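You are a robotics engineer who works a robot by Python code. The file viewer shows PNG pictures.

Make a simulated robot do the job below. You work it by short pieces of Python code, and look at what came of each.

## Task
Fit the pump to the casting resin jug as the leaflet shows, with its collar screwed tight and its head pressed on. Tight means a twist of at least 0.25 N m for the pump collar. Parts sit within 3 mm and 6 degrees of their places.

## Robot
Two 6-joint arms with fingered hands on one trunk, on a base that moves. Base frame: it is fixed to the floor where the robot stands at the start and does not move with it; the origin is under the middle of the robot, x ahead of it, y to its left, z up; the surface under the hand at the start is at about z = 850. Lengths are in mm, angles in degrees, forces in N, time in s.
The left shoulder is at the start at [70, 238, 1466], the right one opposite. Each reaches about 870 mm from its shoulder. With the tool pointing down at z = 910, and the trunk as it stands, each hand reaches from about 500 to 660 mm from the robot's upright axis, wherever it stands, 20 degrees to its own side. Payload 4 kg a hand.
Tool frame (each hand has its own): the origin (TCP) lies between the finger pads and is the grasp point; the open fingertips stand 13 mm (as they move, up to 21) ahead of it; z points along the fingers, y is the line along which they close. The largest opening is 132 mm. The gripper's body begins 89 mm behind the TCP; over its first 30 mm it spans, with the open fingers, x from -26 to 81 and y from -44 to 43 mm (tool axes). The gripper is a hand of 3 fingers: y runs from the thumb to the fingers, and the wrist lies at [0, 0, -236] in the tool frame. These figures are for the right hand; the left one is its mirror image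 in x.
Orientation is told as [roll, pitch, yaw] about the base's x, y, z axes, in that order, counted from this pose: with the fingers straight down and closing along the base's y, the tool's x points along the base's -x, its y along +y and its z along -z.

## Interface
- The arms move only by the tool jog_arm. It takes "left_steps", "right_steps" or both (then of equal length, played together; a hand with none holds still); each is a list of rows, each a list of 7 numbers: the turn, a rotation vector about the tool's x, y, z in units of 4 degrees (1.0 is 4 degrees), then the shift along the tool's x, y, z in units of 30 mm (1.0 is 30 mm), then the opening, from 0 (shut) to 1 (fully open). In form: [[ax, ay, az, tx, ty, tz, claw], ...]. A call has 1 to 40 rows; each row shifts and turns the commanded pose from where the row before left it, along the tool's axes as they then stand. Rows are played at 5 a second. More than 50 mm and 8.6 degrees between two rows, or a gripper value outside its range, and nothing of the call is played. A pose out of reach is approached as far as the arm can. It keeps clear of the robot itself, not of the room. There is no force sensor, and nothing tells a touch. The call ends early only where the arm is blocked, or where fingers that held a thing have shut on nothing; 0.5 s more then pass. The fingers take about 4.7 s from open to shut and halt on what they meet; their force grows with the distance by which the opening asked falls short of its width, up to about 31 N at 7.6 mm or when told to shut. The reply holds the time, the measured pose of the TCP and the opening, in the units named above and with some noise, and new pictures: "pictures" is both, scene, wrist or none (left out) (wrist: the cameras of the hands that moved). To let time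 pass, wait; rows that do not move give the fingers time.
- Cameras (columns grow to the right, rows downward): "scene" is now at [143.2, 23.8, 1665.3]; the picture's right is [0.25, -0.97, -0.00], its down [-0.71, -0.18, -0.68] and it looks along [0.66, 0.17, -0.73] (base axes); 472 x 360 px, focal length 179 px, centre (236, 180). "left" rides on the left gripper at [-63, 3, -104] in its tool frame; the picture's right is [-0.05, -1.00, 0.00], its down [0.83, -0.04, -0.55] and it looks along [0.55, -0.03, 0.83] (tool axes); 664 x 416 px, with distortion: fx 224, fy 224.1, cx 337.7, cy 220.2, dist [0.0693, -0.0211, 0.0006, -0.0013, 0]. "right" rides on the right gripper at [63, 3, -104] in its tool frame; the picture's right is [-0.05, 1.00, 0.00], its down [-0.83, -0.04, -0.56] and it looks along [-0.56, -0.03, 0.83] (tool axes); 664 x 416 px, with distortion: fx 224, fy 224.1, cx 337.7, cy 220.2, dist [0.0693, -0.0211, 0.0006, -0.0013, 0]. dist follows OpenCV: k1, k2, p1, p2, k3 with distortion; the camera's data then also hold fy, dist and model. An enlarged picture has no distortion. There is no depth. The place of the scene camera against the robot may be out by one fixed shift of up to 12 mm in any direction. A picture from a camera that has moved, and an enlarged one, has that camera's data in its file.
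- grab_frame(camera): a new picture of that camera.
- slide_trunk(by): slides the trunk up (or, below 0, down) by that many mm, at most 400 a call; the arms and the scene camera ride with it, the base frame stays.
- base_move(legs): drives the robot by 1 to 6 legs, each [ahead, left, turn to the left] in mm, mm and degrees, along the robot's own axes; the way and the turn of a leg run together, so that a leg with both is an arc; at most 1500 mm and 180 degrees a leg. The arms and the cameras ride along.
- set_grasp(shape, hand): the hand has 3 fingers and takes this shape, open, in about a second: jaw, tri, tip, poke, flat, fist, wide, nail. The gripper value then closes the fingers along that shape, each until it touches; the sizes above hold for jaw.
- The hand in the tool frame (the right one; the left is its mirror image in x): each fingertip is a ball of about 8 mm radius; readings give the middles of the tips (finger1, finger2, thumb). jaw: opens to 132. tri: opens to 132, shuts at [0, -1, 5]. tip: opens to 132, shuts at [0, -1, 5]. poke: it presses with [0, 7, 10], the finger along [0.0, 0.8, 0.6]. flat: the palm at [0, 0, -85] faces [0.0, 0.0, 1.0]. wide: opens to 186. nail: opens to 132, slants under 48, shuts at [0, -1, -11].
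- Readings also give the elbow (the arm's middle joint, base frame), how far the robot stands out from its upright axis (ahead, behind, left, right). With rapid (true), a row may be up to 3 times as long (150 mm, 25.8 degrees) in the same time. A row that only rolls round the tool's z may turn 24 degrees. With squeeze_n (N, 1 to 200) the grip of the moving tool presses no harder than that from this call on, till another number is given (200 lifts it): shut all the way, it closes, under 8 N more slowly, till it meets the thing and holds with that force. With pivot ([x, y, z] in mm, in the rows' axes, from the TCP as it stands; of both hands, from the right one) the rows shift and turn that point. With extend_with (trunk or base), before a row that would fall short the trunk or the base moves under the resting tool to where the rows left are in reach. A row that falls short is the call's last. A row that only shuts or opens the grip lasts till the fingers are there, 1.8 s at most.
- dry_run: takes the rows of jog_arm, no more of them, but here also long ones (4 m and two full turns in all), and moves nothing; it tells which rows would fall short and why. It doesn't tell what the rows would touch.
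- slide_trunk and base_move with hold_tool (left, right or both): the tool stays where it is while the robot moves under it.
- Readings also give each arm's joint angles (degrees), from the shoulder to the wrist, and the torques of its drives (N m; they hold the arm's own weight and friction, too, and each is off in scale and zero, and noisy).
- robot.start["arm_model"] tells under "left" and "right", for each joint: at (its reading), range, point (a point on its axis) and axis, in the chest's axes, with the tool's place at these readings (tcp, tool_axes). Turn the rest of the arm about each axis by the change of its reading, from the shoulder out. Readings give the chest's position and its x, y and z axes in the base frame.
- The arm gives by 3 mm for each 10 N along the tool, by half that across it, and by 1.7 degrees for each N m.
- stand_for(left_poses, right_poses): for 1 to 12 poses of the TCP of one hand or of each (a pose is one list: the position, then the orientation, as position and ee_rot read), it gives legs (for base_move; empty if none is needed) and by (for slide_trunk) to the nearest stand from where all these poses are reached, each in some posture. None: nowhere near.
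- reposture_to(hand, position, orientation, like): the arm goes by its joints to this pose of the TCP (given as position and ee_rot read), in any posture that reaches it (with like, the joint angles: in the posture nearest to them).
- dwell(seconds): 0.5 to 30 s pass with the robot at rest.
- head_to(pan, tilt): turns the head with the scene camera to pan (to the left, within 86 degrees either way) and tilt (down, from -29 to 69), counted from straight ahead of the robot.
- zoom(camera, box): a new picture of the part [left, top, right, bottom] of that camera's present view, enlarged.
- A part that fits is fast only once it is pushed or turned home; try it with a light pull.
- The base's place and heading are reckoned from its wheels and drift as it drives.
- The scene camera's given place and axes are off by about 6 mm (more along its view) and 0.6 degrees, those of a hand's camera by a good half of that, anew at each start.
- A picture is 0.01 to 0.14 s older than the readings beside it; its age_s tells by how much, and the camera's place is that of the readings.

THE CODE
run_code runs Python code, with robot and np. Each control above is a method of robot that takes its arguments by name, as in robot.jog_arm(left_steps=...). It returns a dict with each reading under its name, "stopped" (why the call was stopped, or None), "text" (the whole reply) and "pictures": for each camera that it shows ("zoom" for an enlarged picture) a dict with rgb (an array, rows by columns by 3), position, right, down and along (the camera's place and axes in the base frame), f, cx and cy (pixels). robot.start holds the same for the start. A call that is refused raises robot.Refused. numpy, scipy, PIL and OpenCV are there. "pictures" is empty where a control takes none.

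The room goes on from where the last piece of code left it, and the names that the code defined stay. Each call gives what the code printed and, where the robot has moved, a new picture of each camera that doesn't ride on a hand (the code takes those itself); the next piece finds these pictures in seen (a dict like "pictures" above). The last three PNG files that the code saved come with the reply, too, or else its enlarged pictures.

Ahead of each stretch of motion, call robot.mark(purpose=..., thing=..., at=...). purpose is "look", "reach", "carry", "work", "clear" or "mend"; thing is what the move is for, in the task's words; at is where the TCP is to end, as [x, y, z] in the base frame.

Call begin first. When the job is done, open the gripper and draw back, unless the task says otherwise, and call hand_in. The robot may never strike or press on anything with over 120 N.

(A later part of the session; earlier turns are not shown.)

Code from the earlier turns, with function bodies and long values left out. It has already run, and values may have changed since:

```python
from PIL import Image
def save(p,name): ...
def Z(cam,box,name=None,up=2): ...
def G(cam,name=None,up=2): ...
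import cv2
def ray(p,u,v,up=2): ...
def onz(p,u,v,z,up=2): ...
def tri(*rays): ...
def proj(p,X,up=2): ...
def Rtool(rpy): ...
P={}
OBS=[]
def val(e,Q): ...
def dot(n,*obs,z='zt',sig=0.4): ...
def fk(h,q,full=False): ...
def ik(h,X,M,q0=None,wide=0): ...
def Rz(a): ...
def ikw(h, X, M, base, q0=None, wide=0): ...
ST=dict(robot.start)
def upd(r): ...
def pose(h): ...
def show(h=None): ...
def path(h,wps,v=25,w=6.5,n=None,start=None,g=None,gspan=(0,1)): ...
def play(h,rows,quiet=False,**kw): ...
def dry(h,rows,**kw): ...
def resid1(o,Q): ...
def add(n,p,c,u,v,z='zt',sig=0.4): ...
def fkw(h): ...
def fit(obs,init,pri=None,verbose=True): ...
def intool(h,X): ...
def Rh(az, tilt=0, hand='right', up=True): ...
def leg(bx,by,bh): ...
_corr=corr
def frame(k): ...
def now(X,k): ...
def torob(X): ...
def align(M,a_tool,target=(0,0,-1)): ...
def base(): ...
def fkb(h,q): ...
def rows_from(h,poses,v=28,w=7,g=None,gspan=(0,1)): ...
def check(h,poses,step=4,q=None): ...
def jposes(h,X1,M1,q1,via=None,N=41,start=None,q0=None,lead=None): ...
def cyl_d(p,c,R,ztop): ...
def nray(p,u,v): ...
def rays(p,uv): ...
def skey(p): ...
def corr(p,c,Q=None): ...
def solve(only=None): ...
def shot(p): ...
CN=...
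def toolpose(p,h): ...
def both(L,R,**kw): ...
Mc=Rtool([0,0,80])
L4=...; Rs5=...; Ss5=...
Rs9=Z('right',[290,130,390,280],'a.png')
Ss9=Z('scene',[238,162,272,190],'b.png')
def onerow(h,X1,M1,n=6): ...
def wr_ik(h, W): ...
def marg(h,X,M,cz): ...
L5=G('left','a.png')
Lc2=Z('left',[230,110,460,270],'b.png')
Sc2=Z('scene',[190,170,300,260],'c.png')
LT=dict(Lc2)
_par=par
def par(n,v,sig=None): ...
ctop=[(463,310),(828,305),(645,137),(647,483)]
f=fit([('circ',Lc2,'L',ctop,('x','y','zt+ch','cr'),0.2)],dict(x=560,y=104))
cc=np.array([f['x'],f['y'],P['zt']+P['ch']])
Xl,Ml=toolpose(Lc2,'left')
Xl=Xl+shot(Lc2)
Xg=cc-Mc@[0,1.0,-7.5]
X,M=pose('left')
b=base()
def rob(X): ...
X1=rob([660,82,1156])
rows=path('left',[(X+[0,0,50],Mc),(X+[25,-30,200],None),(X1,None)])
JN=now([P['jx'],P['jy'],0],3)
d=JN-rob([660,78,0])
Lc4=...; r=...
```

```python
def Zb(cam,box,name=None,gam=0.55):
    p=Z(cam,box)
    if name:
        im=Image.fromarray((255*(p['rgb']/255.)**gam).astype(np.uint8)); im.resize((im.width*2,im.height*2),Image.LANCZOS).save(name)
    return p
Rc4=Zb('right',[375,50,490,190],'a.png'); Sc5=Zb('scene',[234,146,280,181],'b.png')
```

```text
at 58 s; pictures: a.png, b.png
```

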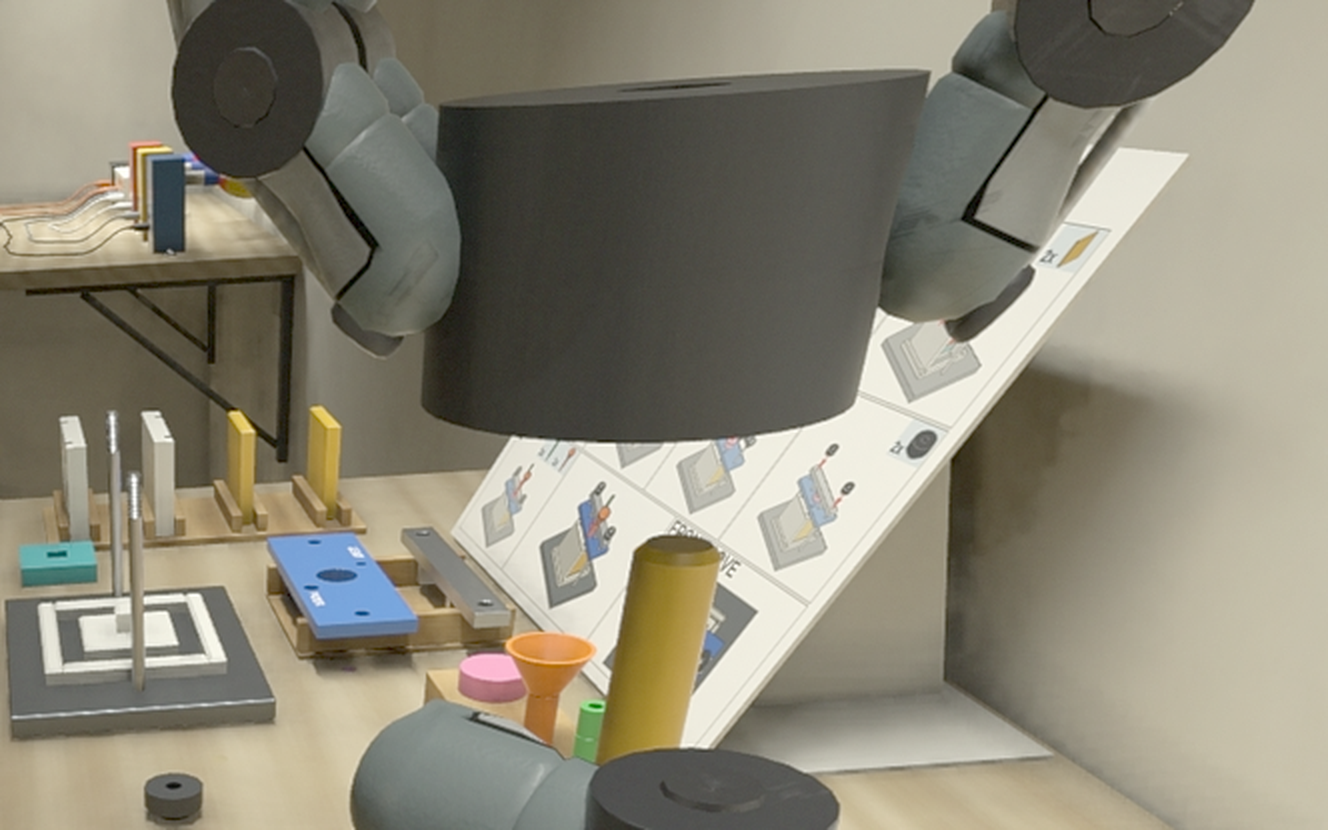

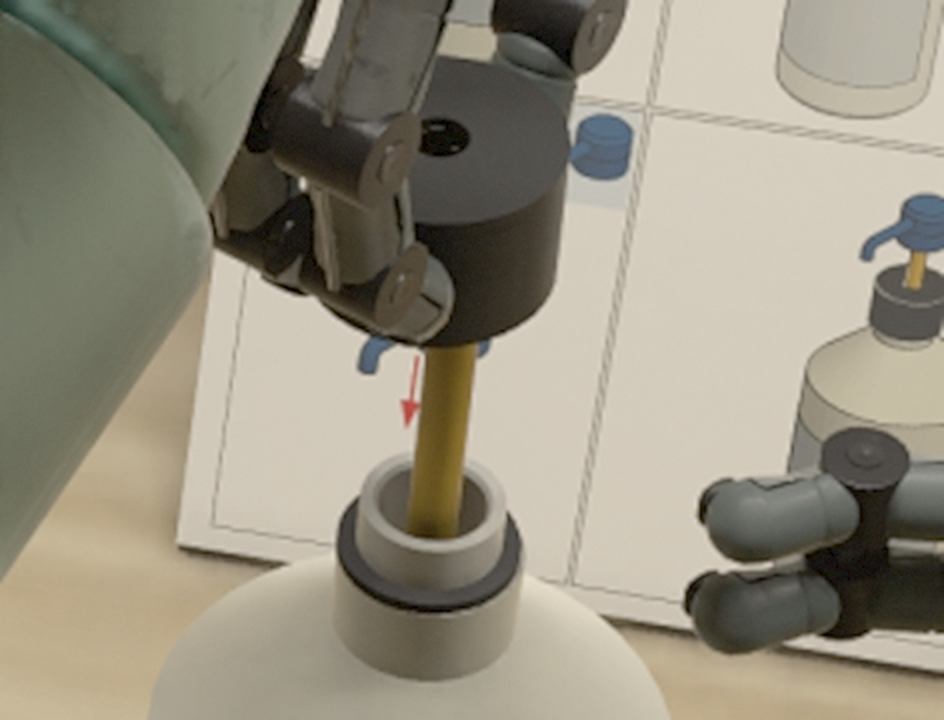

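```python
def fitS(obs,init,pri=None,sig=1.2):
    init=dict(init);pri=dict(pri or {})
    for o in obs:
        for ch in 'abc': init[skey(o[1])+ch]=0; pri[skey(o[1])+ch]=(0,sig)
    return fit(obs,init,pri)
obs=[('circ',Lc4,'L',[(445,470),(893,462),(668,280),(670,667)],('ax','ay','az','cr'),0.15),
('circ',Lc4,'L',[(614,493),(723,493),(668,447),(668,540)],('ax','ay','az','chr'),0.15),
('circ',Lc4,'L',[(665,187),(560,221),(780,224)],('bx','by','az-ch','cr'),0.2),
('pt',Rc4,'R',[(677,86)],('ax','ay','az'),0.2),('sil',Rc4,'R',[(438,110),(929,75)],('ax','ay','cr'),0.15),
('sil',Rc4,'R',[(421,398),(857,395)],('bx','by','cr'),0.15),('circ',Rc4,'R',[(640,443),(520,436),(780,430)],('bx','by','az-ch','cr'),0.3),
('pt',Sc5,'S',[(439,137)],('ax','ay','az'),0.3),('circ',Sc5,'S',[(569,146),(450,224),(445,58)],('ax','ay','az','cr'),0.3),
('circ',Sc5,'S',[(556,262),(440,346),(500,334)],('bx','by','az-ch','cr'),0.3),
('pt',Rc4,'R',[(679,545)],('ux','uy','uz'),0.2),('sil',Rc4,'R',[(631,568),(718,568)],('ux','uy','sr'),0.15),
('sil',Sc5,'S',[(425,355),(476,358)],('ux','uy','sr'),0.3),
('circ',Sc5,'S',[(360,501),(507,507),(433,557)],('qx','qy','uz-51.4','pr'),0.3),
('circ',Lc4,'L',[(612,185),(811,190),(712,91),(650,113),(778,117)],('qx','qy','uz-62.6','prf'),0.25),
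('circ',Lc4,'L',[(456,100),(946,90),(490,222),(890,245)],('qx','qy','jzs','jR'),0.6)]
f=fitS(obs,dict(ax=475,ay=-21,az=1164,bx=475,by=-21,ux=480,uy=-25,uz=1120,qx=480,qy=-25))
Xl,Ml=toolpose(Lc4,'left'); k=skey(Lc4); Xl=Xl+[f[k+c] for c in 'abc']
print(Xl,Ml.T@(np.array([f['ax'],f['ay'],f['az']])-Xl),Ml.T@(np.array([f['bx'],f['by'],f['az']-P['ch']])-Xl))
```

```text
ax=473.65±0.76; ay=-22.59±0.73; az=1164.61±0.65; bx=474.30±0.77; by=-22.92±0.73; ux=482.38±0.78; uy=-26.18±0.78; uz=1118.53±0.70; qx=482.84±0.77; qy=-25.95±0.73; _s4845_409_12593a=-0.77±0.76; _s4845_409_12593b=-0.81±0.73; _s4845_409_12593c=0.47±0.65; _s4456_m2076_11728a=0.68±0.76; _s4456_m2076_11728b=0.44±0.77; _s4456_m2076_11728c=0.35±0.66; _sm138_m2094_15824a=0.08±0.93; _sm138_m2094_15824b=0.37±0.75; _sm138_m2094_15824c=0.60±0.87 res [-0.76 -0.01  0.96  1.19  0.6   0.64  1.05  0.29  0.52  0.65 -1.99 -1.46
 -1.75  1.41 -0.26  0.36  0.91 -0.23  0.53 -1.68 -0.52  0.01 -0.31  1.47
 -0.46  0.76 -1.1  -1.51 -0.24  0.41 -0.5  -0.7  -0.43 -0.13 -0.32 -0.86
  0.81 -0.92 -0.18  0.17  0.32 -0.98 -0.73  0.24 -1.34 -0.52 -0.64 -0.67
  0.39  0.57  0.37  0.29  0.07  0.31  0.5 ]
[ 476.08  -22.61 1155.82] [ 0.4   2.39 -8.79] [ 0.59  1.7  21.01]
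at 58 s; pictures: none, as the robot has not moved
```

```python
holeT=np.array([0.4,2.35,-8.8]); axT=np.array([0.1,-0.4,29.8])
M1=align(Ml,axT); X1=np.array([482.45,-26.15,1150])-M1@holeT; X2=X1-[0,0,26]
robot.mark(purpose='carry',thing='pump collar',at=[float(X1[0]),float(X1[1]),1068])
play('left',path('left',[(X1,M1),(X2,None)],start=(Xl,Ml),n=6))
Lc5=Zb('left',[305,165,380,245],'a.png'); Rc5=Zb('right',[375,100,490,230],'b.png'); Sc6=Zb('scene',[234,150,280,185],'c.png')
```

```text
left [482.9, -24.4, 1113.5] [0.6, -0.2, 80.0] gap 38.6 tips [[-12.0, 28.6, 5.6], [12.3, 27.3, 4.2], [-0.5, -26.6, 3.9]] 
   q [67.6, -16.0, 0.0, 37.9, -6.7, -106.6, 168.5] tau [19.63, -2.74, -0.78, 5.82, -0.1, -0.04, -0.01]
t 60.8 stopped None base [-146.2, -270.4, 14.9] chest [-142.2, -266.4, 1382.6]
at 61 s; pictures: scene, a.png, b.png, c.png
```

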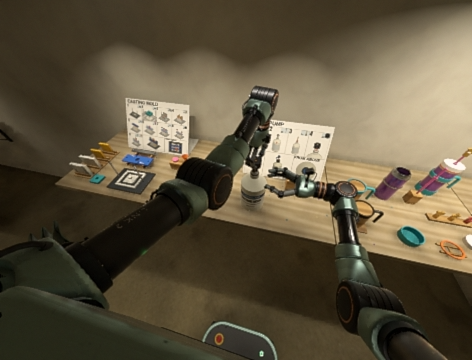

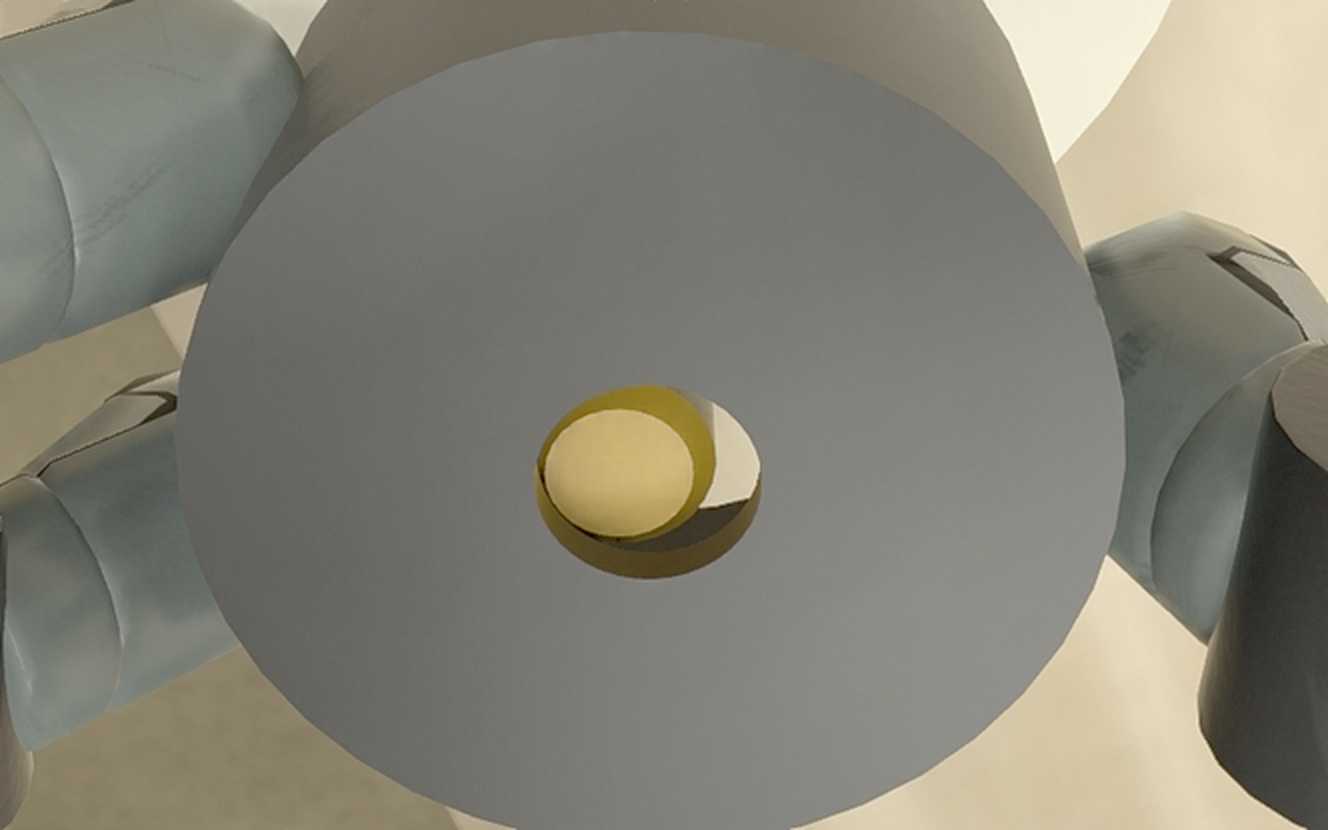

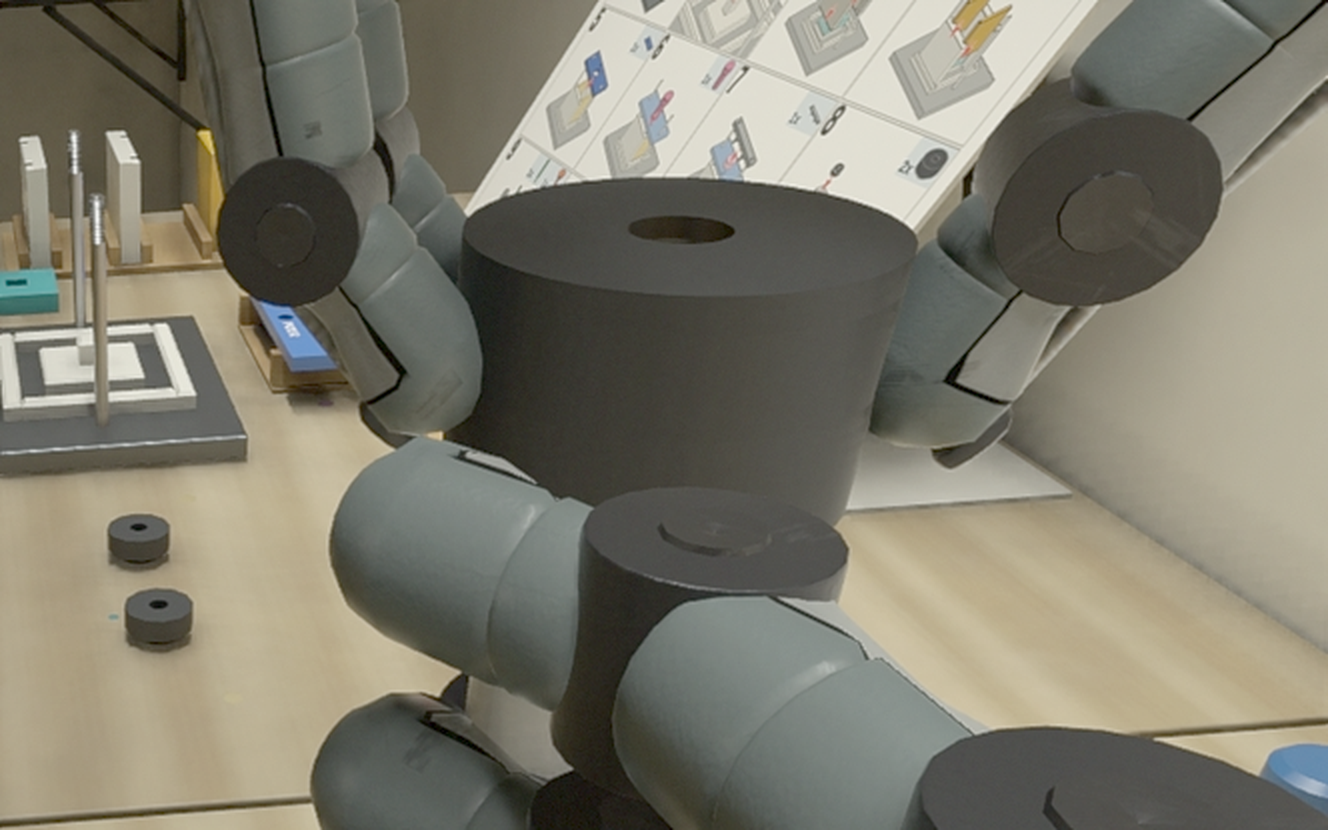

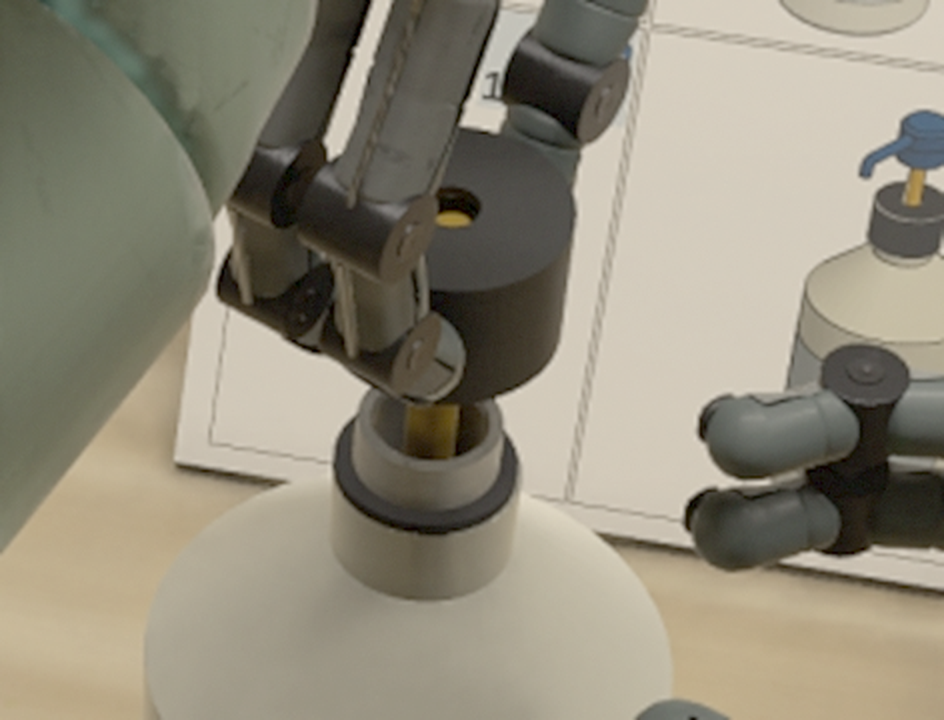

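```python
obs=[('circ',Lc5,'L',[(175,435),(1126,430),(645,31)],('ax','ay','az','cr'),0.15),
('circ',Lc5,'L',[(536,482),(762,482),(649,385),(649,578)],('ax','ay','az','chr'),0.1),
('pt',Rc5,'R',[(682,229)],('ax','ay','az'),0.2),('pt',Sc6,'S',[(451,207)],('ax','ay','az'),0.4),
('pt',Lc5,'L',[(618.5,472)],('ux','uy','uz'),0.1),('circ',Sc6,'S',[(452,211)],('ux','uy','uz',3.8),0.3),('sil',Sc6,'S',[(408,410),(459,410)],('ux','uy','sr'),0.4)]
f2=fitS(obs,dict(ax=482,ay=-25,az=1124,ux=481,uy=-26,uz=1119),pri={'uz':(1118.8,1)})
d=np.array([f2['ux']-f2['ax'],f2['uy']-f2['ay'],0]); print(d)
if np.linalg.norm(d)<3.2:
    X,M=pose('left')
    play('left',path('left',[(X+d,None)],n=1)+path('left',[(X+[0,0,-30],None)],n=7))
    Lc6=Zb('left',[270,110,410,280],'a.png'); Sc7=Zb('scene',[234,155,280,190],'c.png')
```

```text
ax=482.55±0.80; ay=-24.86±0.88; az=1122.33±0.66; ux=480.90±0.80; uy=-25.86±0.90; uz=1119.24±0.67; _s4936_372_12180a=-0.14±0.80; _s4936_372_12180b=-0.41±0.88; _s4936_372_12180c=-0.19±0.70; _s4460_m2076_11727a=0.62±0.79; _s4460_m2076_11727b=-0.15±1.16; _s4460_m2076_11727c=-0.13±0.71; _sm128_m2092_15823a=-0.48±0.98; _sm128_m2092_15823b=0.56±0.87; _sm128_m2092_15823c=-0.31±0.93 res [ 0.04  0.38 -0.08 -0.15 -0.17 -0.14 -0.03  0.08  0.04  0.78 -0.51  0.21
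  0.17  0.53 -0.34  0.61  0.44 -0.12 -0.34 -0.15  0.51 -0.13 -0.11 -0.4
  0.47 -0.26]
[-1.65 -1.    0.  ]
left [481.7, -26.8, 1084.2] [0.7, -0.2, 80.0] gap 38.6 tips [[-11.9, 27.0, 5.7], [12.3, 27.3, 4.2], [-0.1, -26.3, 4.2]] 
   q [64.5, -16.1, 0.0, 38.0, -7.4, -103.8, 168.4] tau [18.67, -2.13, -1.03, 6.66, -0.06, 0.02, -0.03]
t 62.8 stopped None base [-146.2, -270.4, 14.9] chest [-142.2, -266.5, 1382.6]
at 63 s; pictures: scene, a.png, c.png
```

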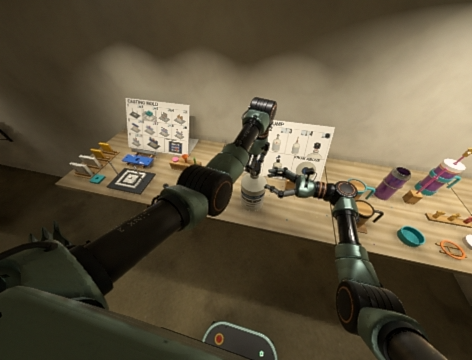

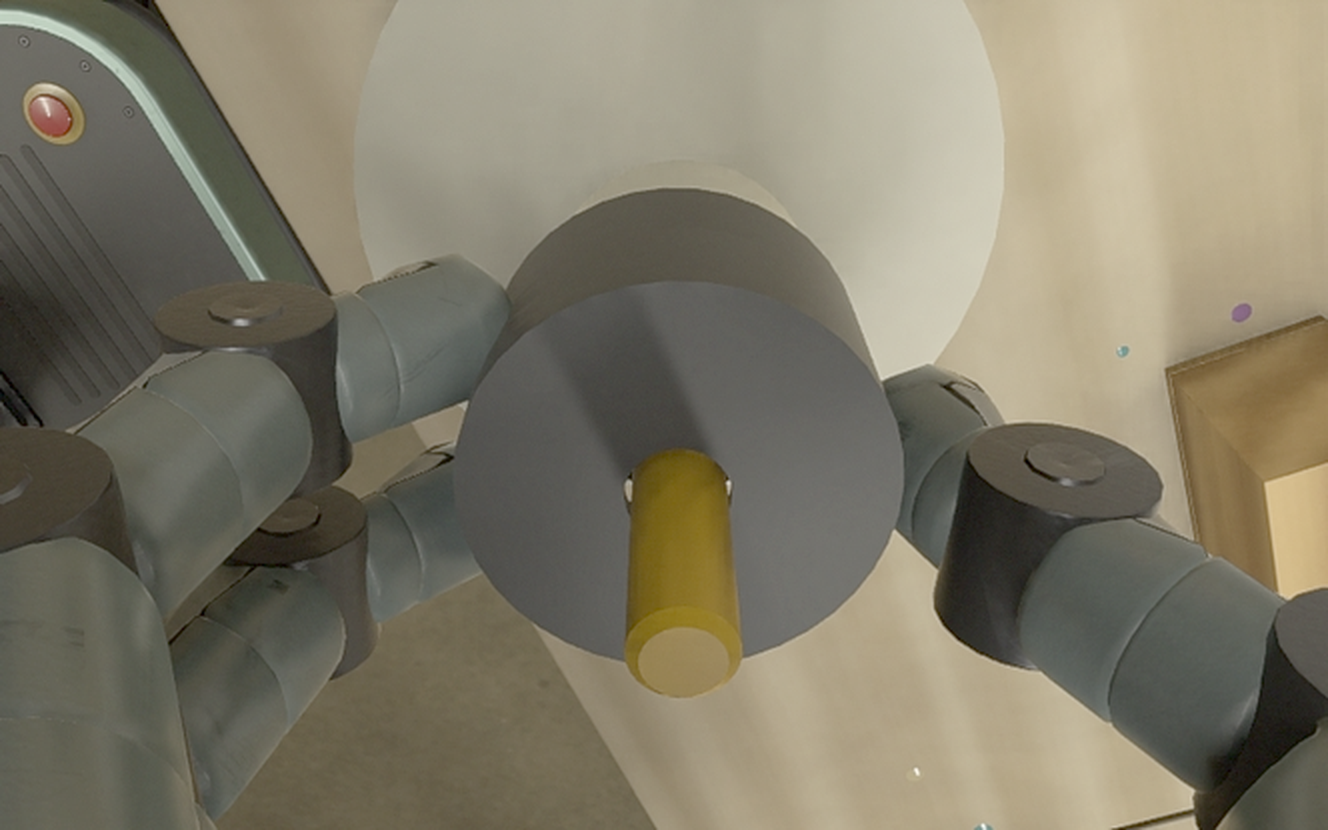

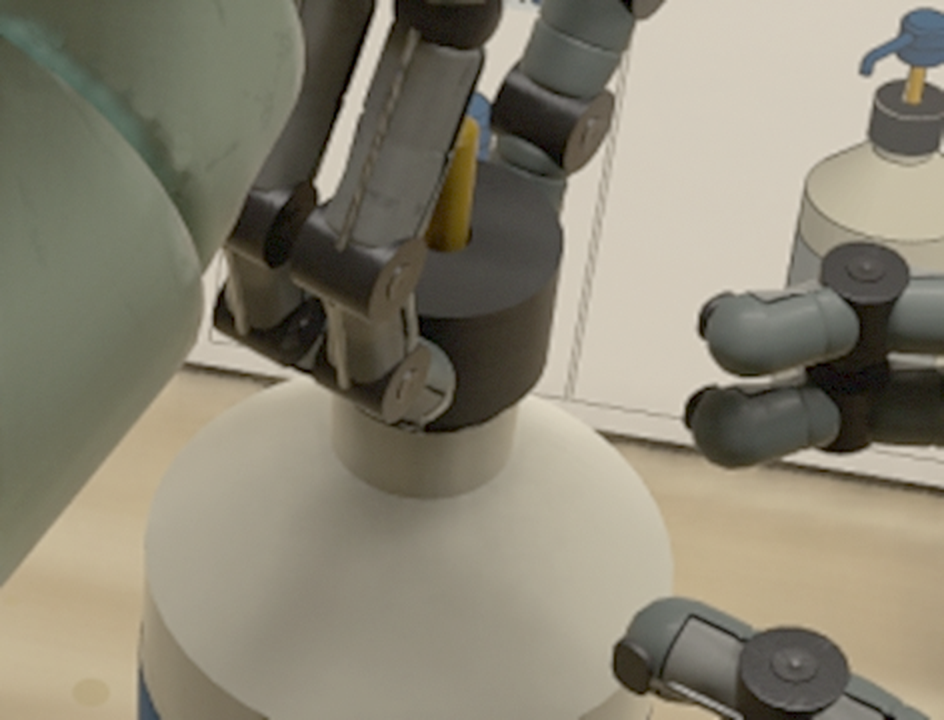

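```python
fj=fit([('circ',Lc6,'L',[(354,170),(1004,165),(372,275),(945,352),(395,2),(966,2)],('x','y','jzs','jR'),0.4)],dict(x=481,y=-26))
JN=np.array([481.7,-26.2]); b=base(); jr=Rz(b[2]).T@[JN[0]-b[0],JN[1]-b[1],0]; print(jr,b)
for z in (930,945,960):
    for t in (0,10,15,20):
        best=max((marg('right',np.array([jr[0],jr[1],z])-Rh(az,t)[:,2]*3,Rh(az,t),b[3]),az) for az in range(40,95,2) if marg('right',np.array([jr[0],jr[1],z])-Rh(az,t)[:,2]*3,Rh(az,t),b[3])[1])
        print(z,t,best,'cam',round(3+89*np.cos(np.radians(t))-81*np.sin(np.radians(t))),round(z+104*np.sin(np.radians(t))+81*np.cos(np.radians(t))))
```

```text
x=482.27±0.20; y=-26.23±0.40 res [-0.07 -0.35  0.24  1.01  0.65  0.23]
[664.14  76.9    0.  ] (-142.2, -266.5, np.float64(14.460093039316869), 1382.6)
930 0 ((np.float64(0.07337221821456374), (30, np.float64(-15.0), 24, 41)), 40) cam 92 1011
930 10 ((np.float64(3.9321153041667145), (32, np.float64(-11.8), 31, 43)), 54) cam 77 1028
930 15 ((np.float64(4.763986995569379), (34, np.float64(-11.4), 33, 46)), 58) cam 68 1035
930 20 ((np.float64(5.209113762139811), (36, np.float64(-11.1), 32, 49)), 62) cam 59 1042
945 0 ((np.float64(1.5357119054165391), (30, np.float64(-13.5), 28, 43)), 46) cam 92 1026
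945 10 ((np.float64(5.03156085287203), (34, np.float64(-11.0), 32, 48)), 58) cam 77 1043
945 15 ((np.float64(5.386063531429738), (36, np.float64(-10.6), 33, 50)), 62) cam 68 1050
945 20 ((np.float64(5.951639307925898), (36, np.float64(-10.9), 36, 52)), 64) cam 59 1057
960 0 ((np.float64(3.4585243631339715), (32, np.float64(-11.9), 29, 48)), 52) cam 92 1041
960 10 ((np.float64(5.174196811057977), (33, np.float64(-10.8), 36, 50)), 60) cam 77 1058
960 15 ((np.float64(6.297984290059889), (36, np.float64(-10.4), 36, 53)), 64) cam 68 1065
960 20 ((np.float64(6.2191555635976865), (37, np.float64(-10.7), 38, 55)), 66) cam 59 1072
at 63 s; pictures: none, as the robot has not moved
```

```python
Mh=Rh(74.5,10); Xh=np.array([482.0,-26.2,945])-Mh@[0,0.2,2.0]
pre=Xh-Mh[:,2]*80
rows=path('right',[([440,-122,1040],Rh(88,6)),(pre,Mh)],g=132,n=13,gspan=(0,0.95))
print(ikw('right',Xh,Mh,base(),q0=ST['right_joint angles']),ikw('right',pre,Mh,base(),q0=ST['right_joint angles']))
r=dry('right',rows)
if 'every row' in r['text']:
    robot.mark(purpose='reach',thing='casting resin jug',at=Xh.tolist())
    play('right',rows)
    R8=G('right','a.png'); Sh2=Zb('scene',[225,165,305,225],'b.png')
```

```text
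(array([ 37.27, -10.41,   0.  ,  25.89,  90.09, -49.48, -25.69]), np.float64(1.2033432961861468e-12)) (array([ 20.22,  -4.83,   0.  ,  57.7 ,  81.12, -56.3 ,  -7.61]), np.float64(2.8629663573216587e-13))
13 every row is in reach
right fingertips at the last pose, as now bent (base frame): [[493.0, -105.0, 971.0], [491.0, -108.0, 947.0], [428.0, -90.0, 959.0]]
right [460.6, -102.8, 960.1] [0.5, 80.0, -104.8] gap 132.3 tips [[12.7, 74.0, 5.1], [-12.3, 73.4, 5.7], [-0.2, -74.6, 3.8]] 
   q [19.7, -4.9, 0.0, 59.2, 80.7, -56.7, -7.0] tau [13.06, -2.0, -0.07, 8.19, 0.48, -0.06, -0.07]
t 65.9 stopped None base [-146.2, -270.4, 14.9] chest [-142.4, -266.5, 1382.6]
at 66 s; pictures: scene, a.png, b.png
```

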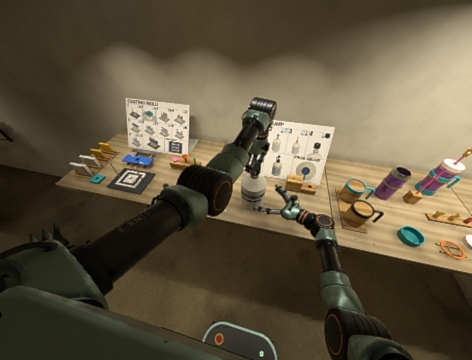

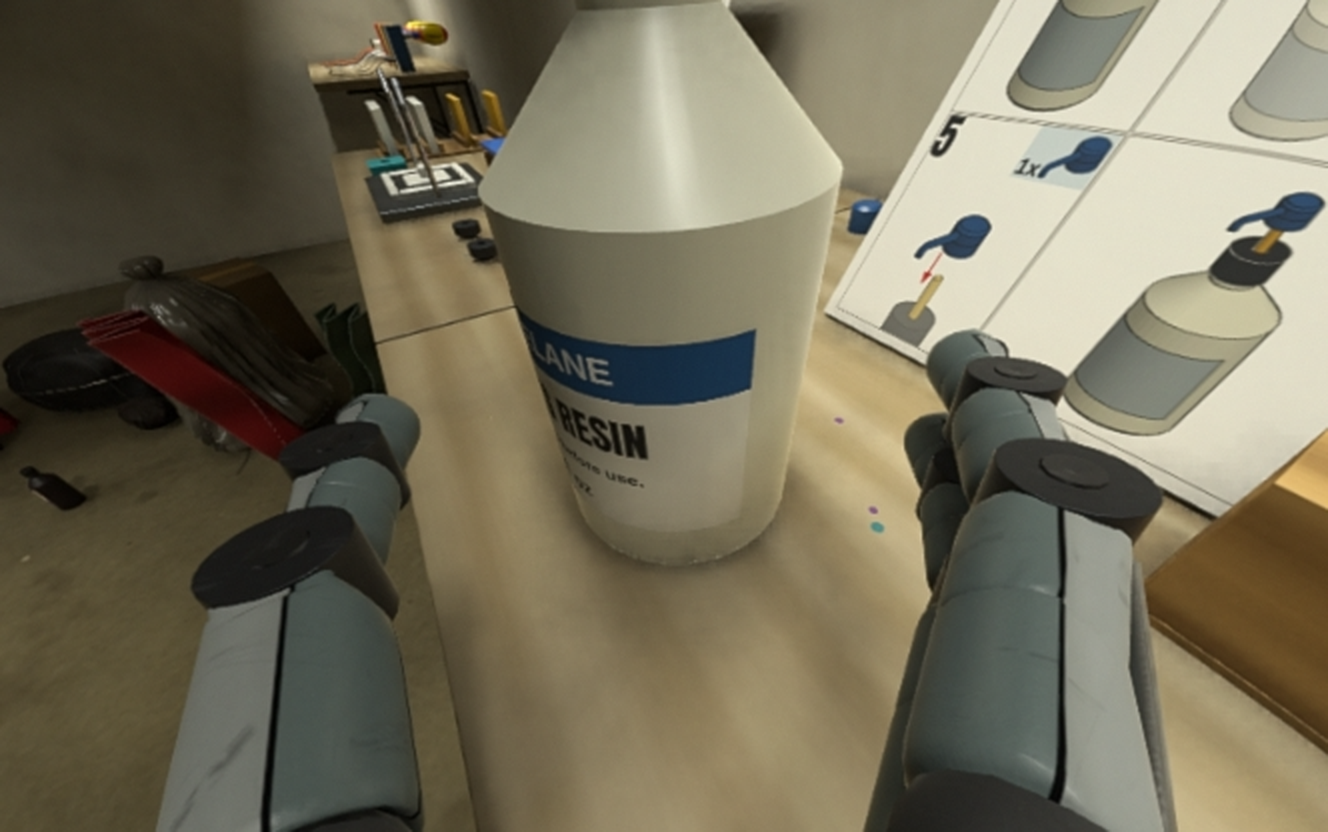

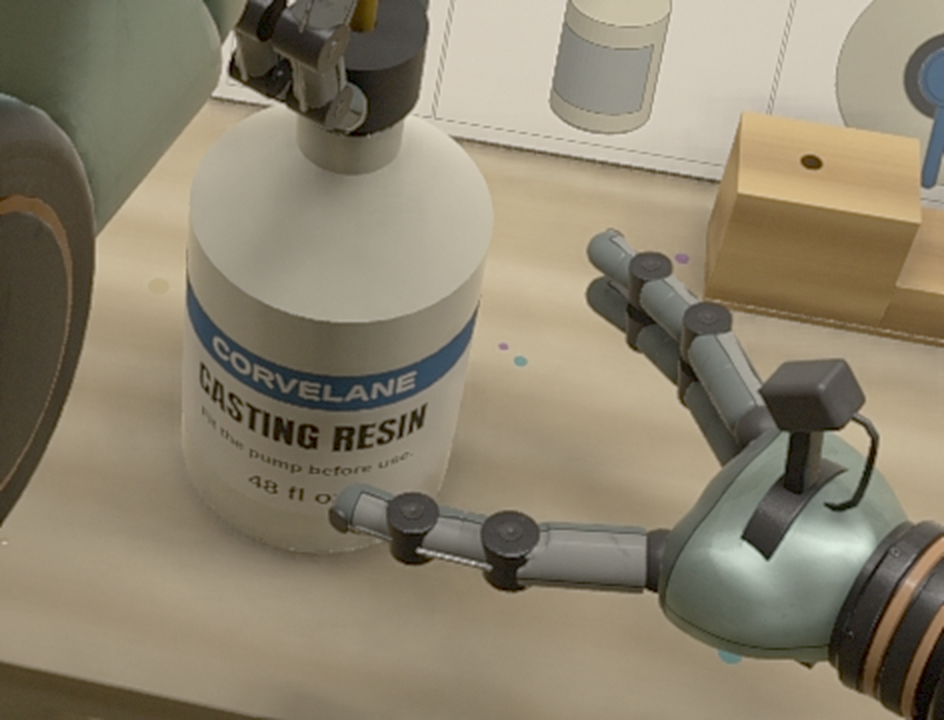

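```python
fj=fit([('sil',R8,'R',[(504,270),(566,465),(826,250),(793,440)],('x','y','jR'),0.5),('circ',R8,'R',[(630,233),(520,222),(770,214)],('x','y','jzs','jR'),0.7)],dict(x=481,y=-26))
Xt,Mt=toolpose(R8,'right'); print(Xt)
def cylhit(p,c,u,v,ctr,R=56):
    o,d=ray(corr(p,c),u,v); w=o[:2]-ctr[:2]; a=d[:2]@d[:2]; b_=2*w@d[:2]; t=(-b_-np.sqrt(b_*b_-4*a*(w@w-R*R)))/2/a; X=o+d*t
    return np.degrees(np.arctan2(X[1]-ctr[1],X[0]-ctr[0]))%360,X[2]
print('label edges',cylhit(R8,'R',756,331,np.array([fj['x'],fj['y']])),cylhit(L4,'L2',666,716,np.array([P['jx'],P['jy']])))
jc=(np.array([fj['x'],fj['y']])+[482,-26.2])/2
Xh=np.array([*jc,945])-Mh@[0,0.2,2.0]
robot.mark(purpose='reach',thing='casting resin jug',at=Xh.tolist())
play('right',path('right',[(Xh,Mh)],start=((Xt+pose('right')[0])/2,Mt),n=7)+[[0,0,0,0,0,0,0.6]],squeeze_n=20)
R9=G('right','a.png'); Sh3=Zb('scene',[225,165,305,225],'b.png'); Lc7=Zb('left',[270,110,410,280],'c.png')
```

```text
x=481.01±0.29; y=-24.97±0.61 res [ 0.41  1.54  0.05  1.78 -1.86 -1.31 -1.91]
[ 459.47 -102.53  961.56]
label edges (np.float64(283.92643684367096), np.float64(969.2054430420657)) (np.float64(107.84255764668293), np.float64(947.8298951213538))
right [483.8, -27.0, 943.2] [0.3, 80.1, -105.7] gap 101.9 tips [[12.1, 55.8, 5.4], [-11.8, 57.2, 6.2], [-0.2, -65.4, 4.0]] 
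   q [36.4, -10.5, 0.0, 27.6, 89.8, -49.1, -25.2] tau [15.53, -2.58, -0.11, 7.9, 0.31, -0.34, 0.03]
t 69.2 stopped None base [-146.2, -270.4, 14.9] chest [-142.0, -265.4, 1383.0]
at 69 s; pictures: scene, a.png, b.png, c.png
```

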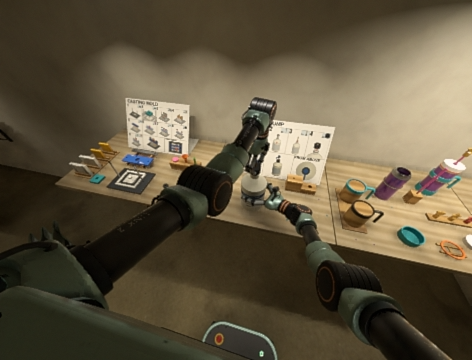

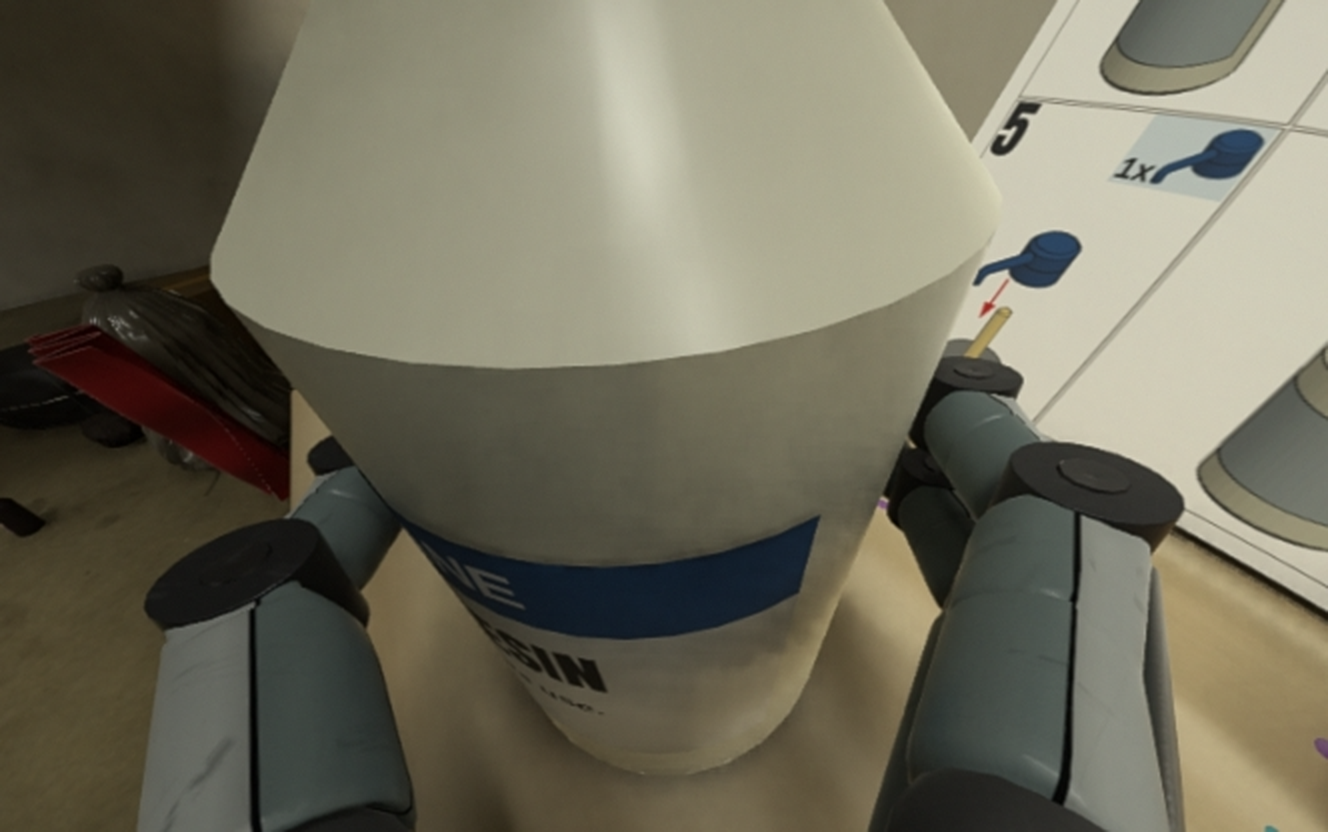

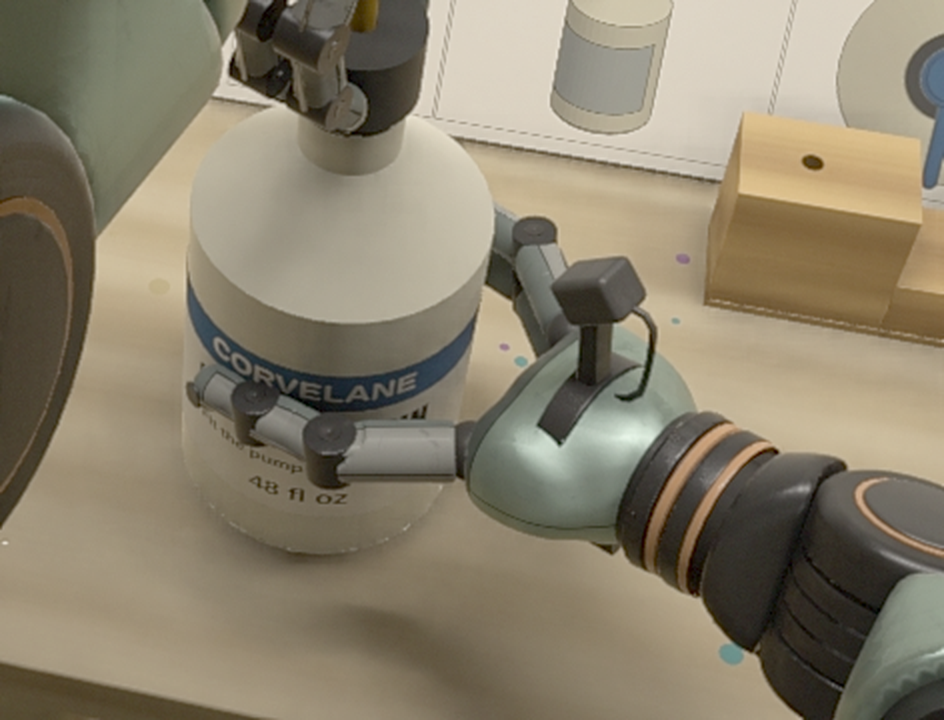

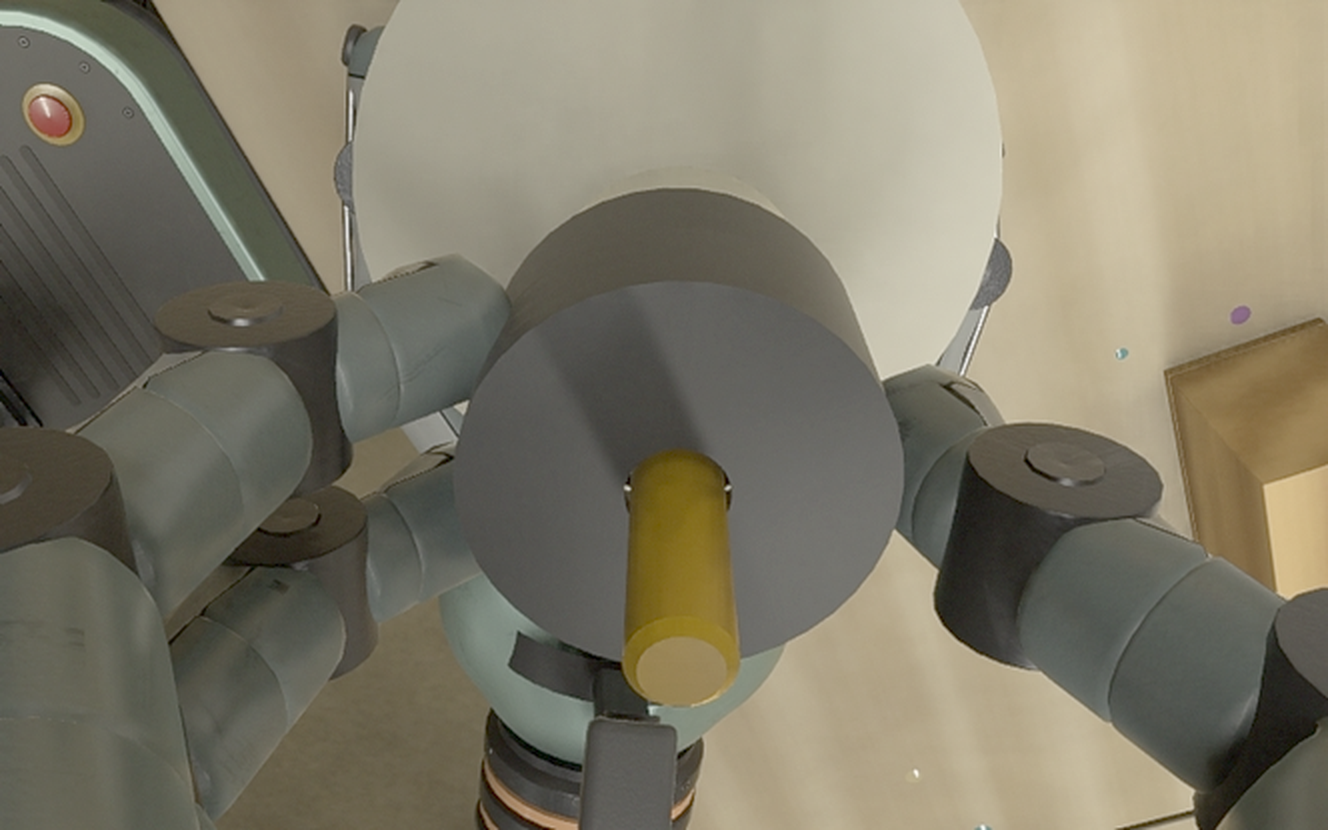

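```python
def stemlen(p):
    im=p['rgb'].astype(float); r_,g_,b_=im[...,0],im[...,1],im[...,2]
    m=((r_+g_)/2>1.9*b_)&(r_>40)&(r_>g_); m[:215]=0; m[:,:295]=0;m[:,385:]=0
    n,lab,st,_=cv2.connectedComponentsWithStats(cv2.morphologyEx(m.astype(np.uint8),cv2.MORPH_OPEN,np.ones((3,3))))
    i=1+np.argmax(st[1:,4]); return st[i]
def brief(h='left'): print(ST['time_s'],ST[h+'_position'],ST[h+'_ee_rot'],'q6',ST[h+'_joint angles'][6],'tau',ST[h+'_joint torques'],'gap',ST[h+'_finger_gap'],ST['stopped'])
X,M=pose('left'); brief()
robot.mark(purpose='carry',thing='pump collar',at=[481.7,-27.4,1066])
play('left',path('left',[(X+[0,-0.6,-3],None),(X+[0,-0.6,-18.5],None)],n=6),quiet=True); brief()
Lc8=Zb('left',[270,130,410,300],'a.png'); Sc8=Zb('scene',[234,155,280,190],'b.png'); print(toolpose(Lc8,'left')[0])
```

```text
69.2 [481.9, -26.2, 1082.8] [0.6, -0.2, 80.0] q6 168.4 tau [18.62, -2.82, -0.72, 6.4, -0.01, -0.11, -0.02] gap 38.6 None
70.6 [482.8, -25.8, 1073.9] [0.5, -0.2, 79.9] q6 168.4 tau [12.28, -0.03, -0.84, 2.13, -0.29, 0.83, 0.04] gap 38.5 None
[ 482.37  -25.71 1071.25]
at 71 s; pictures: scene, a.png, b.png
```

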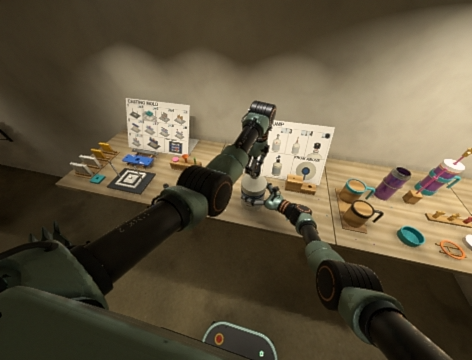

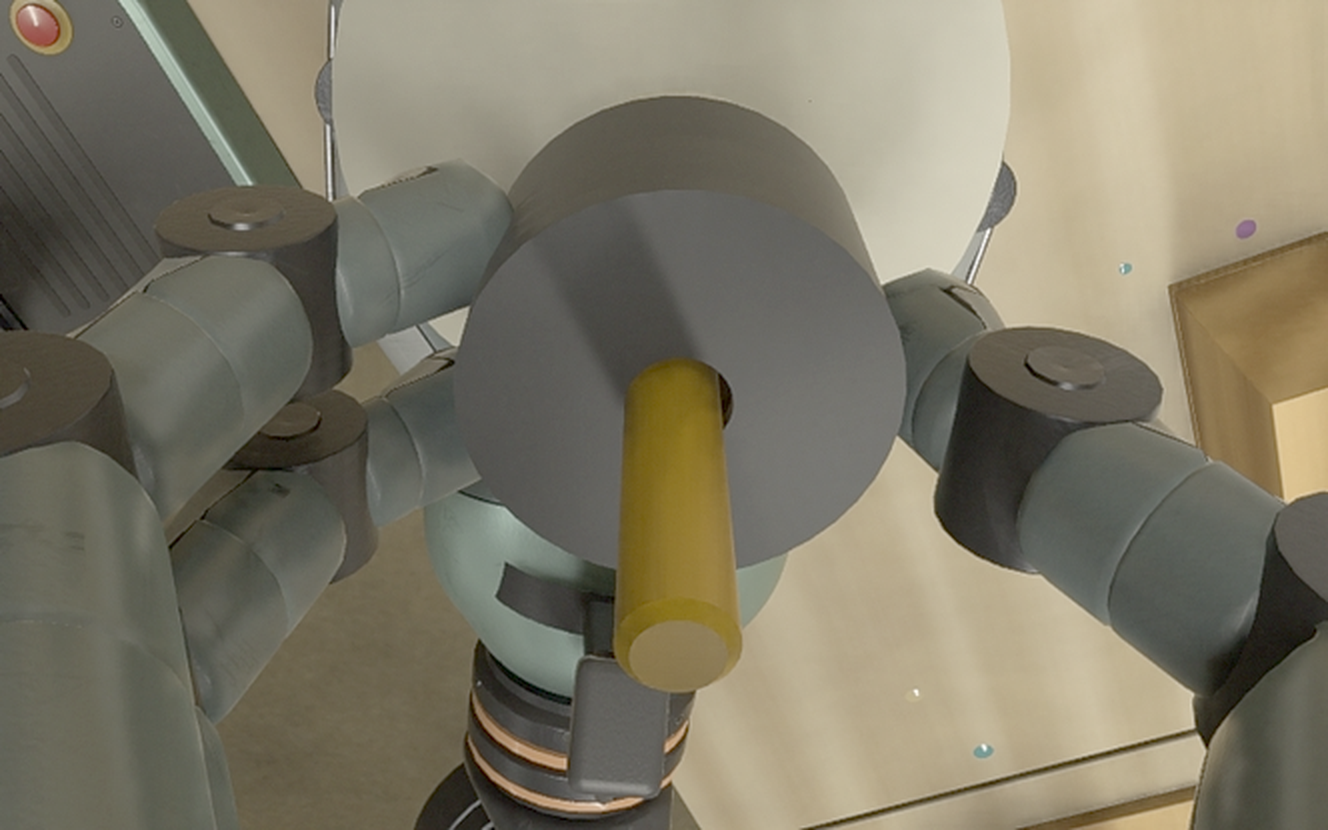

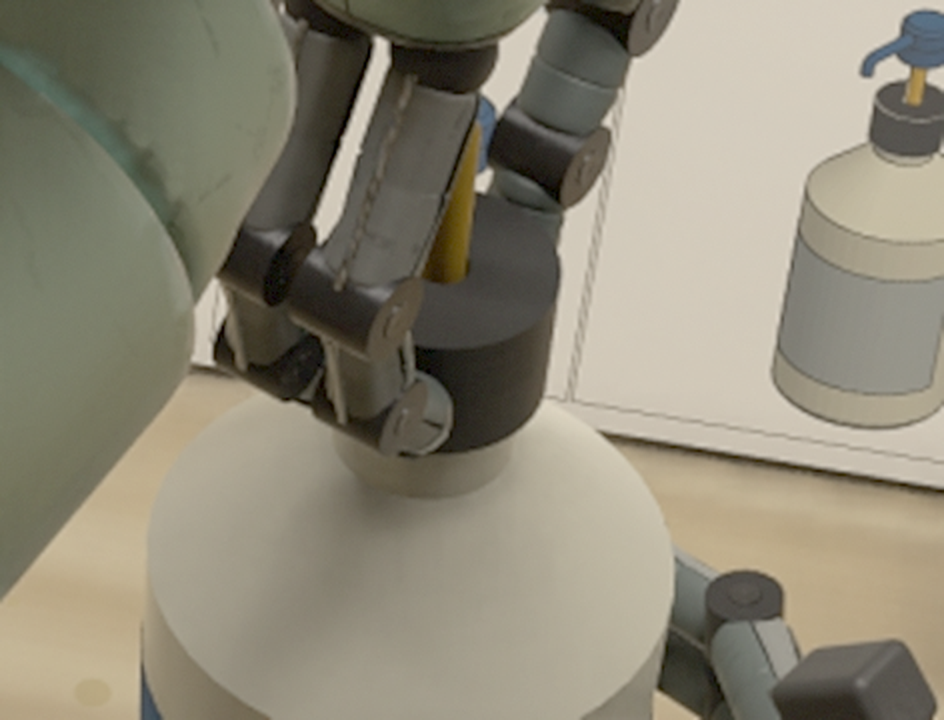

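```python
PV=[0.4,1.3,0.0]
def roll(deg,step=15,g=0.0,pv=True):
    n=int(np.ceil(abs(deg)/step)); kw=dict(pivot=PV) if pv else {}
    return play('left',[[0,0,deg/n/4,0,0,0,g]]*n,quiet=True,**kw)
def sl(name=None):
    p=Zb('left',[300,200,385,310],name)
    im=p['rgb'].astype(float); r_,g_,b_=im[...,0],im[...,1],im[...,2]
    m=((r_+g_)/2>2.0*b_)&(r_>30)&(r_>g_); m[:,:270]=0;m[:,400:]=0
    n,lab,st,_=cv2.connectedComponentsWithStats(cv2.morphologyEx(m.astype(np.uint8),cv2.MORPH_OPEN,np.ones((3,3))))
    i=1+np.argmax(st[1:,4]); x0,y0,w,h_,_=st[i]
    q=dict(p); q['position']=CN['left'][0].copy(); q['right'],q['down'],q['along']=CN['left'][1].T; q=_corr(q,'L')
    o,d=ray(q,x0+w/2,y0,1); za=(o+d*(-4.6-o[0])/d[0])[2]
    o,d=ray(q,x0+w/2,y0+h_,1); zb=(o+d*(5.4-o[0])/d[0])[2]-1.2
    return round(za-zb,1)
print('stem out',sl('a.png'))
robot.mark(purpose='work',thing='pump collar',at=[482,-26,1062])
try:
    roll(90)
except robot.Refused as e:
    print(e)
brief(); print('stem out',sl('b.png')); brief('right')
Sc9=Zb('scene',[225,150,305,210],'c.png')
```

```text
stem out 37.3
72.3 [480.2, -27.2, 1071.8] [0.2, 0.3, -10.0] q6 78.5 tau [13.42, -1.8, -0.29, 2.95, 0.12, 0.58, -0.11] gap 38.8 None
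stem out 39.3
72.3 [482.0, -27.4, 942.7] [0.4, 80.0, -105.6] q6 -25.6 tau [15.55, -2.49, 0.04, 7.65, 0.38, -0.97, -0.03] gap 101.2 None
at 72 s; pictures: scene, a.png, b.png, c.png
```

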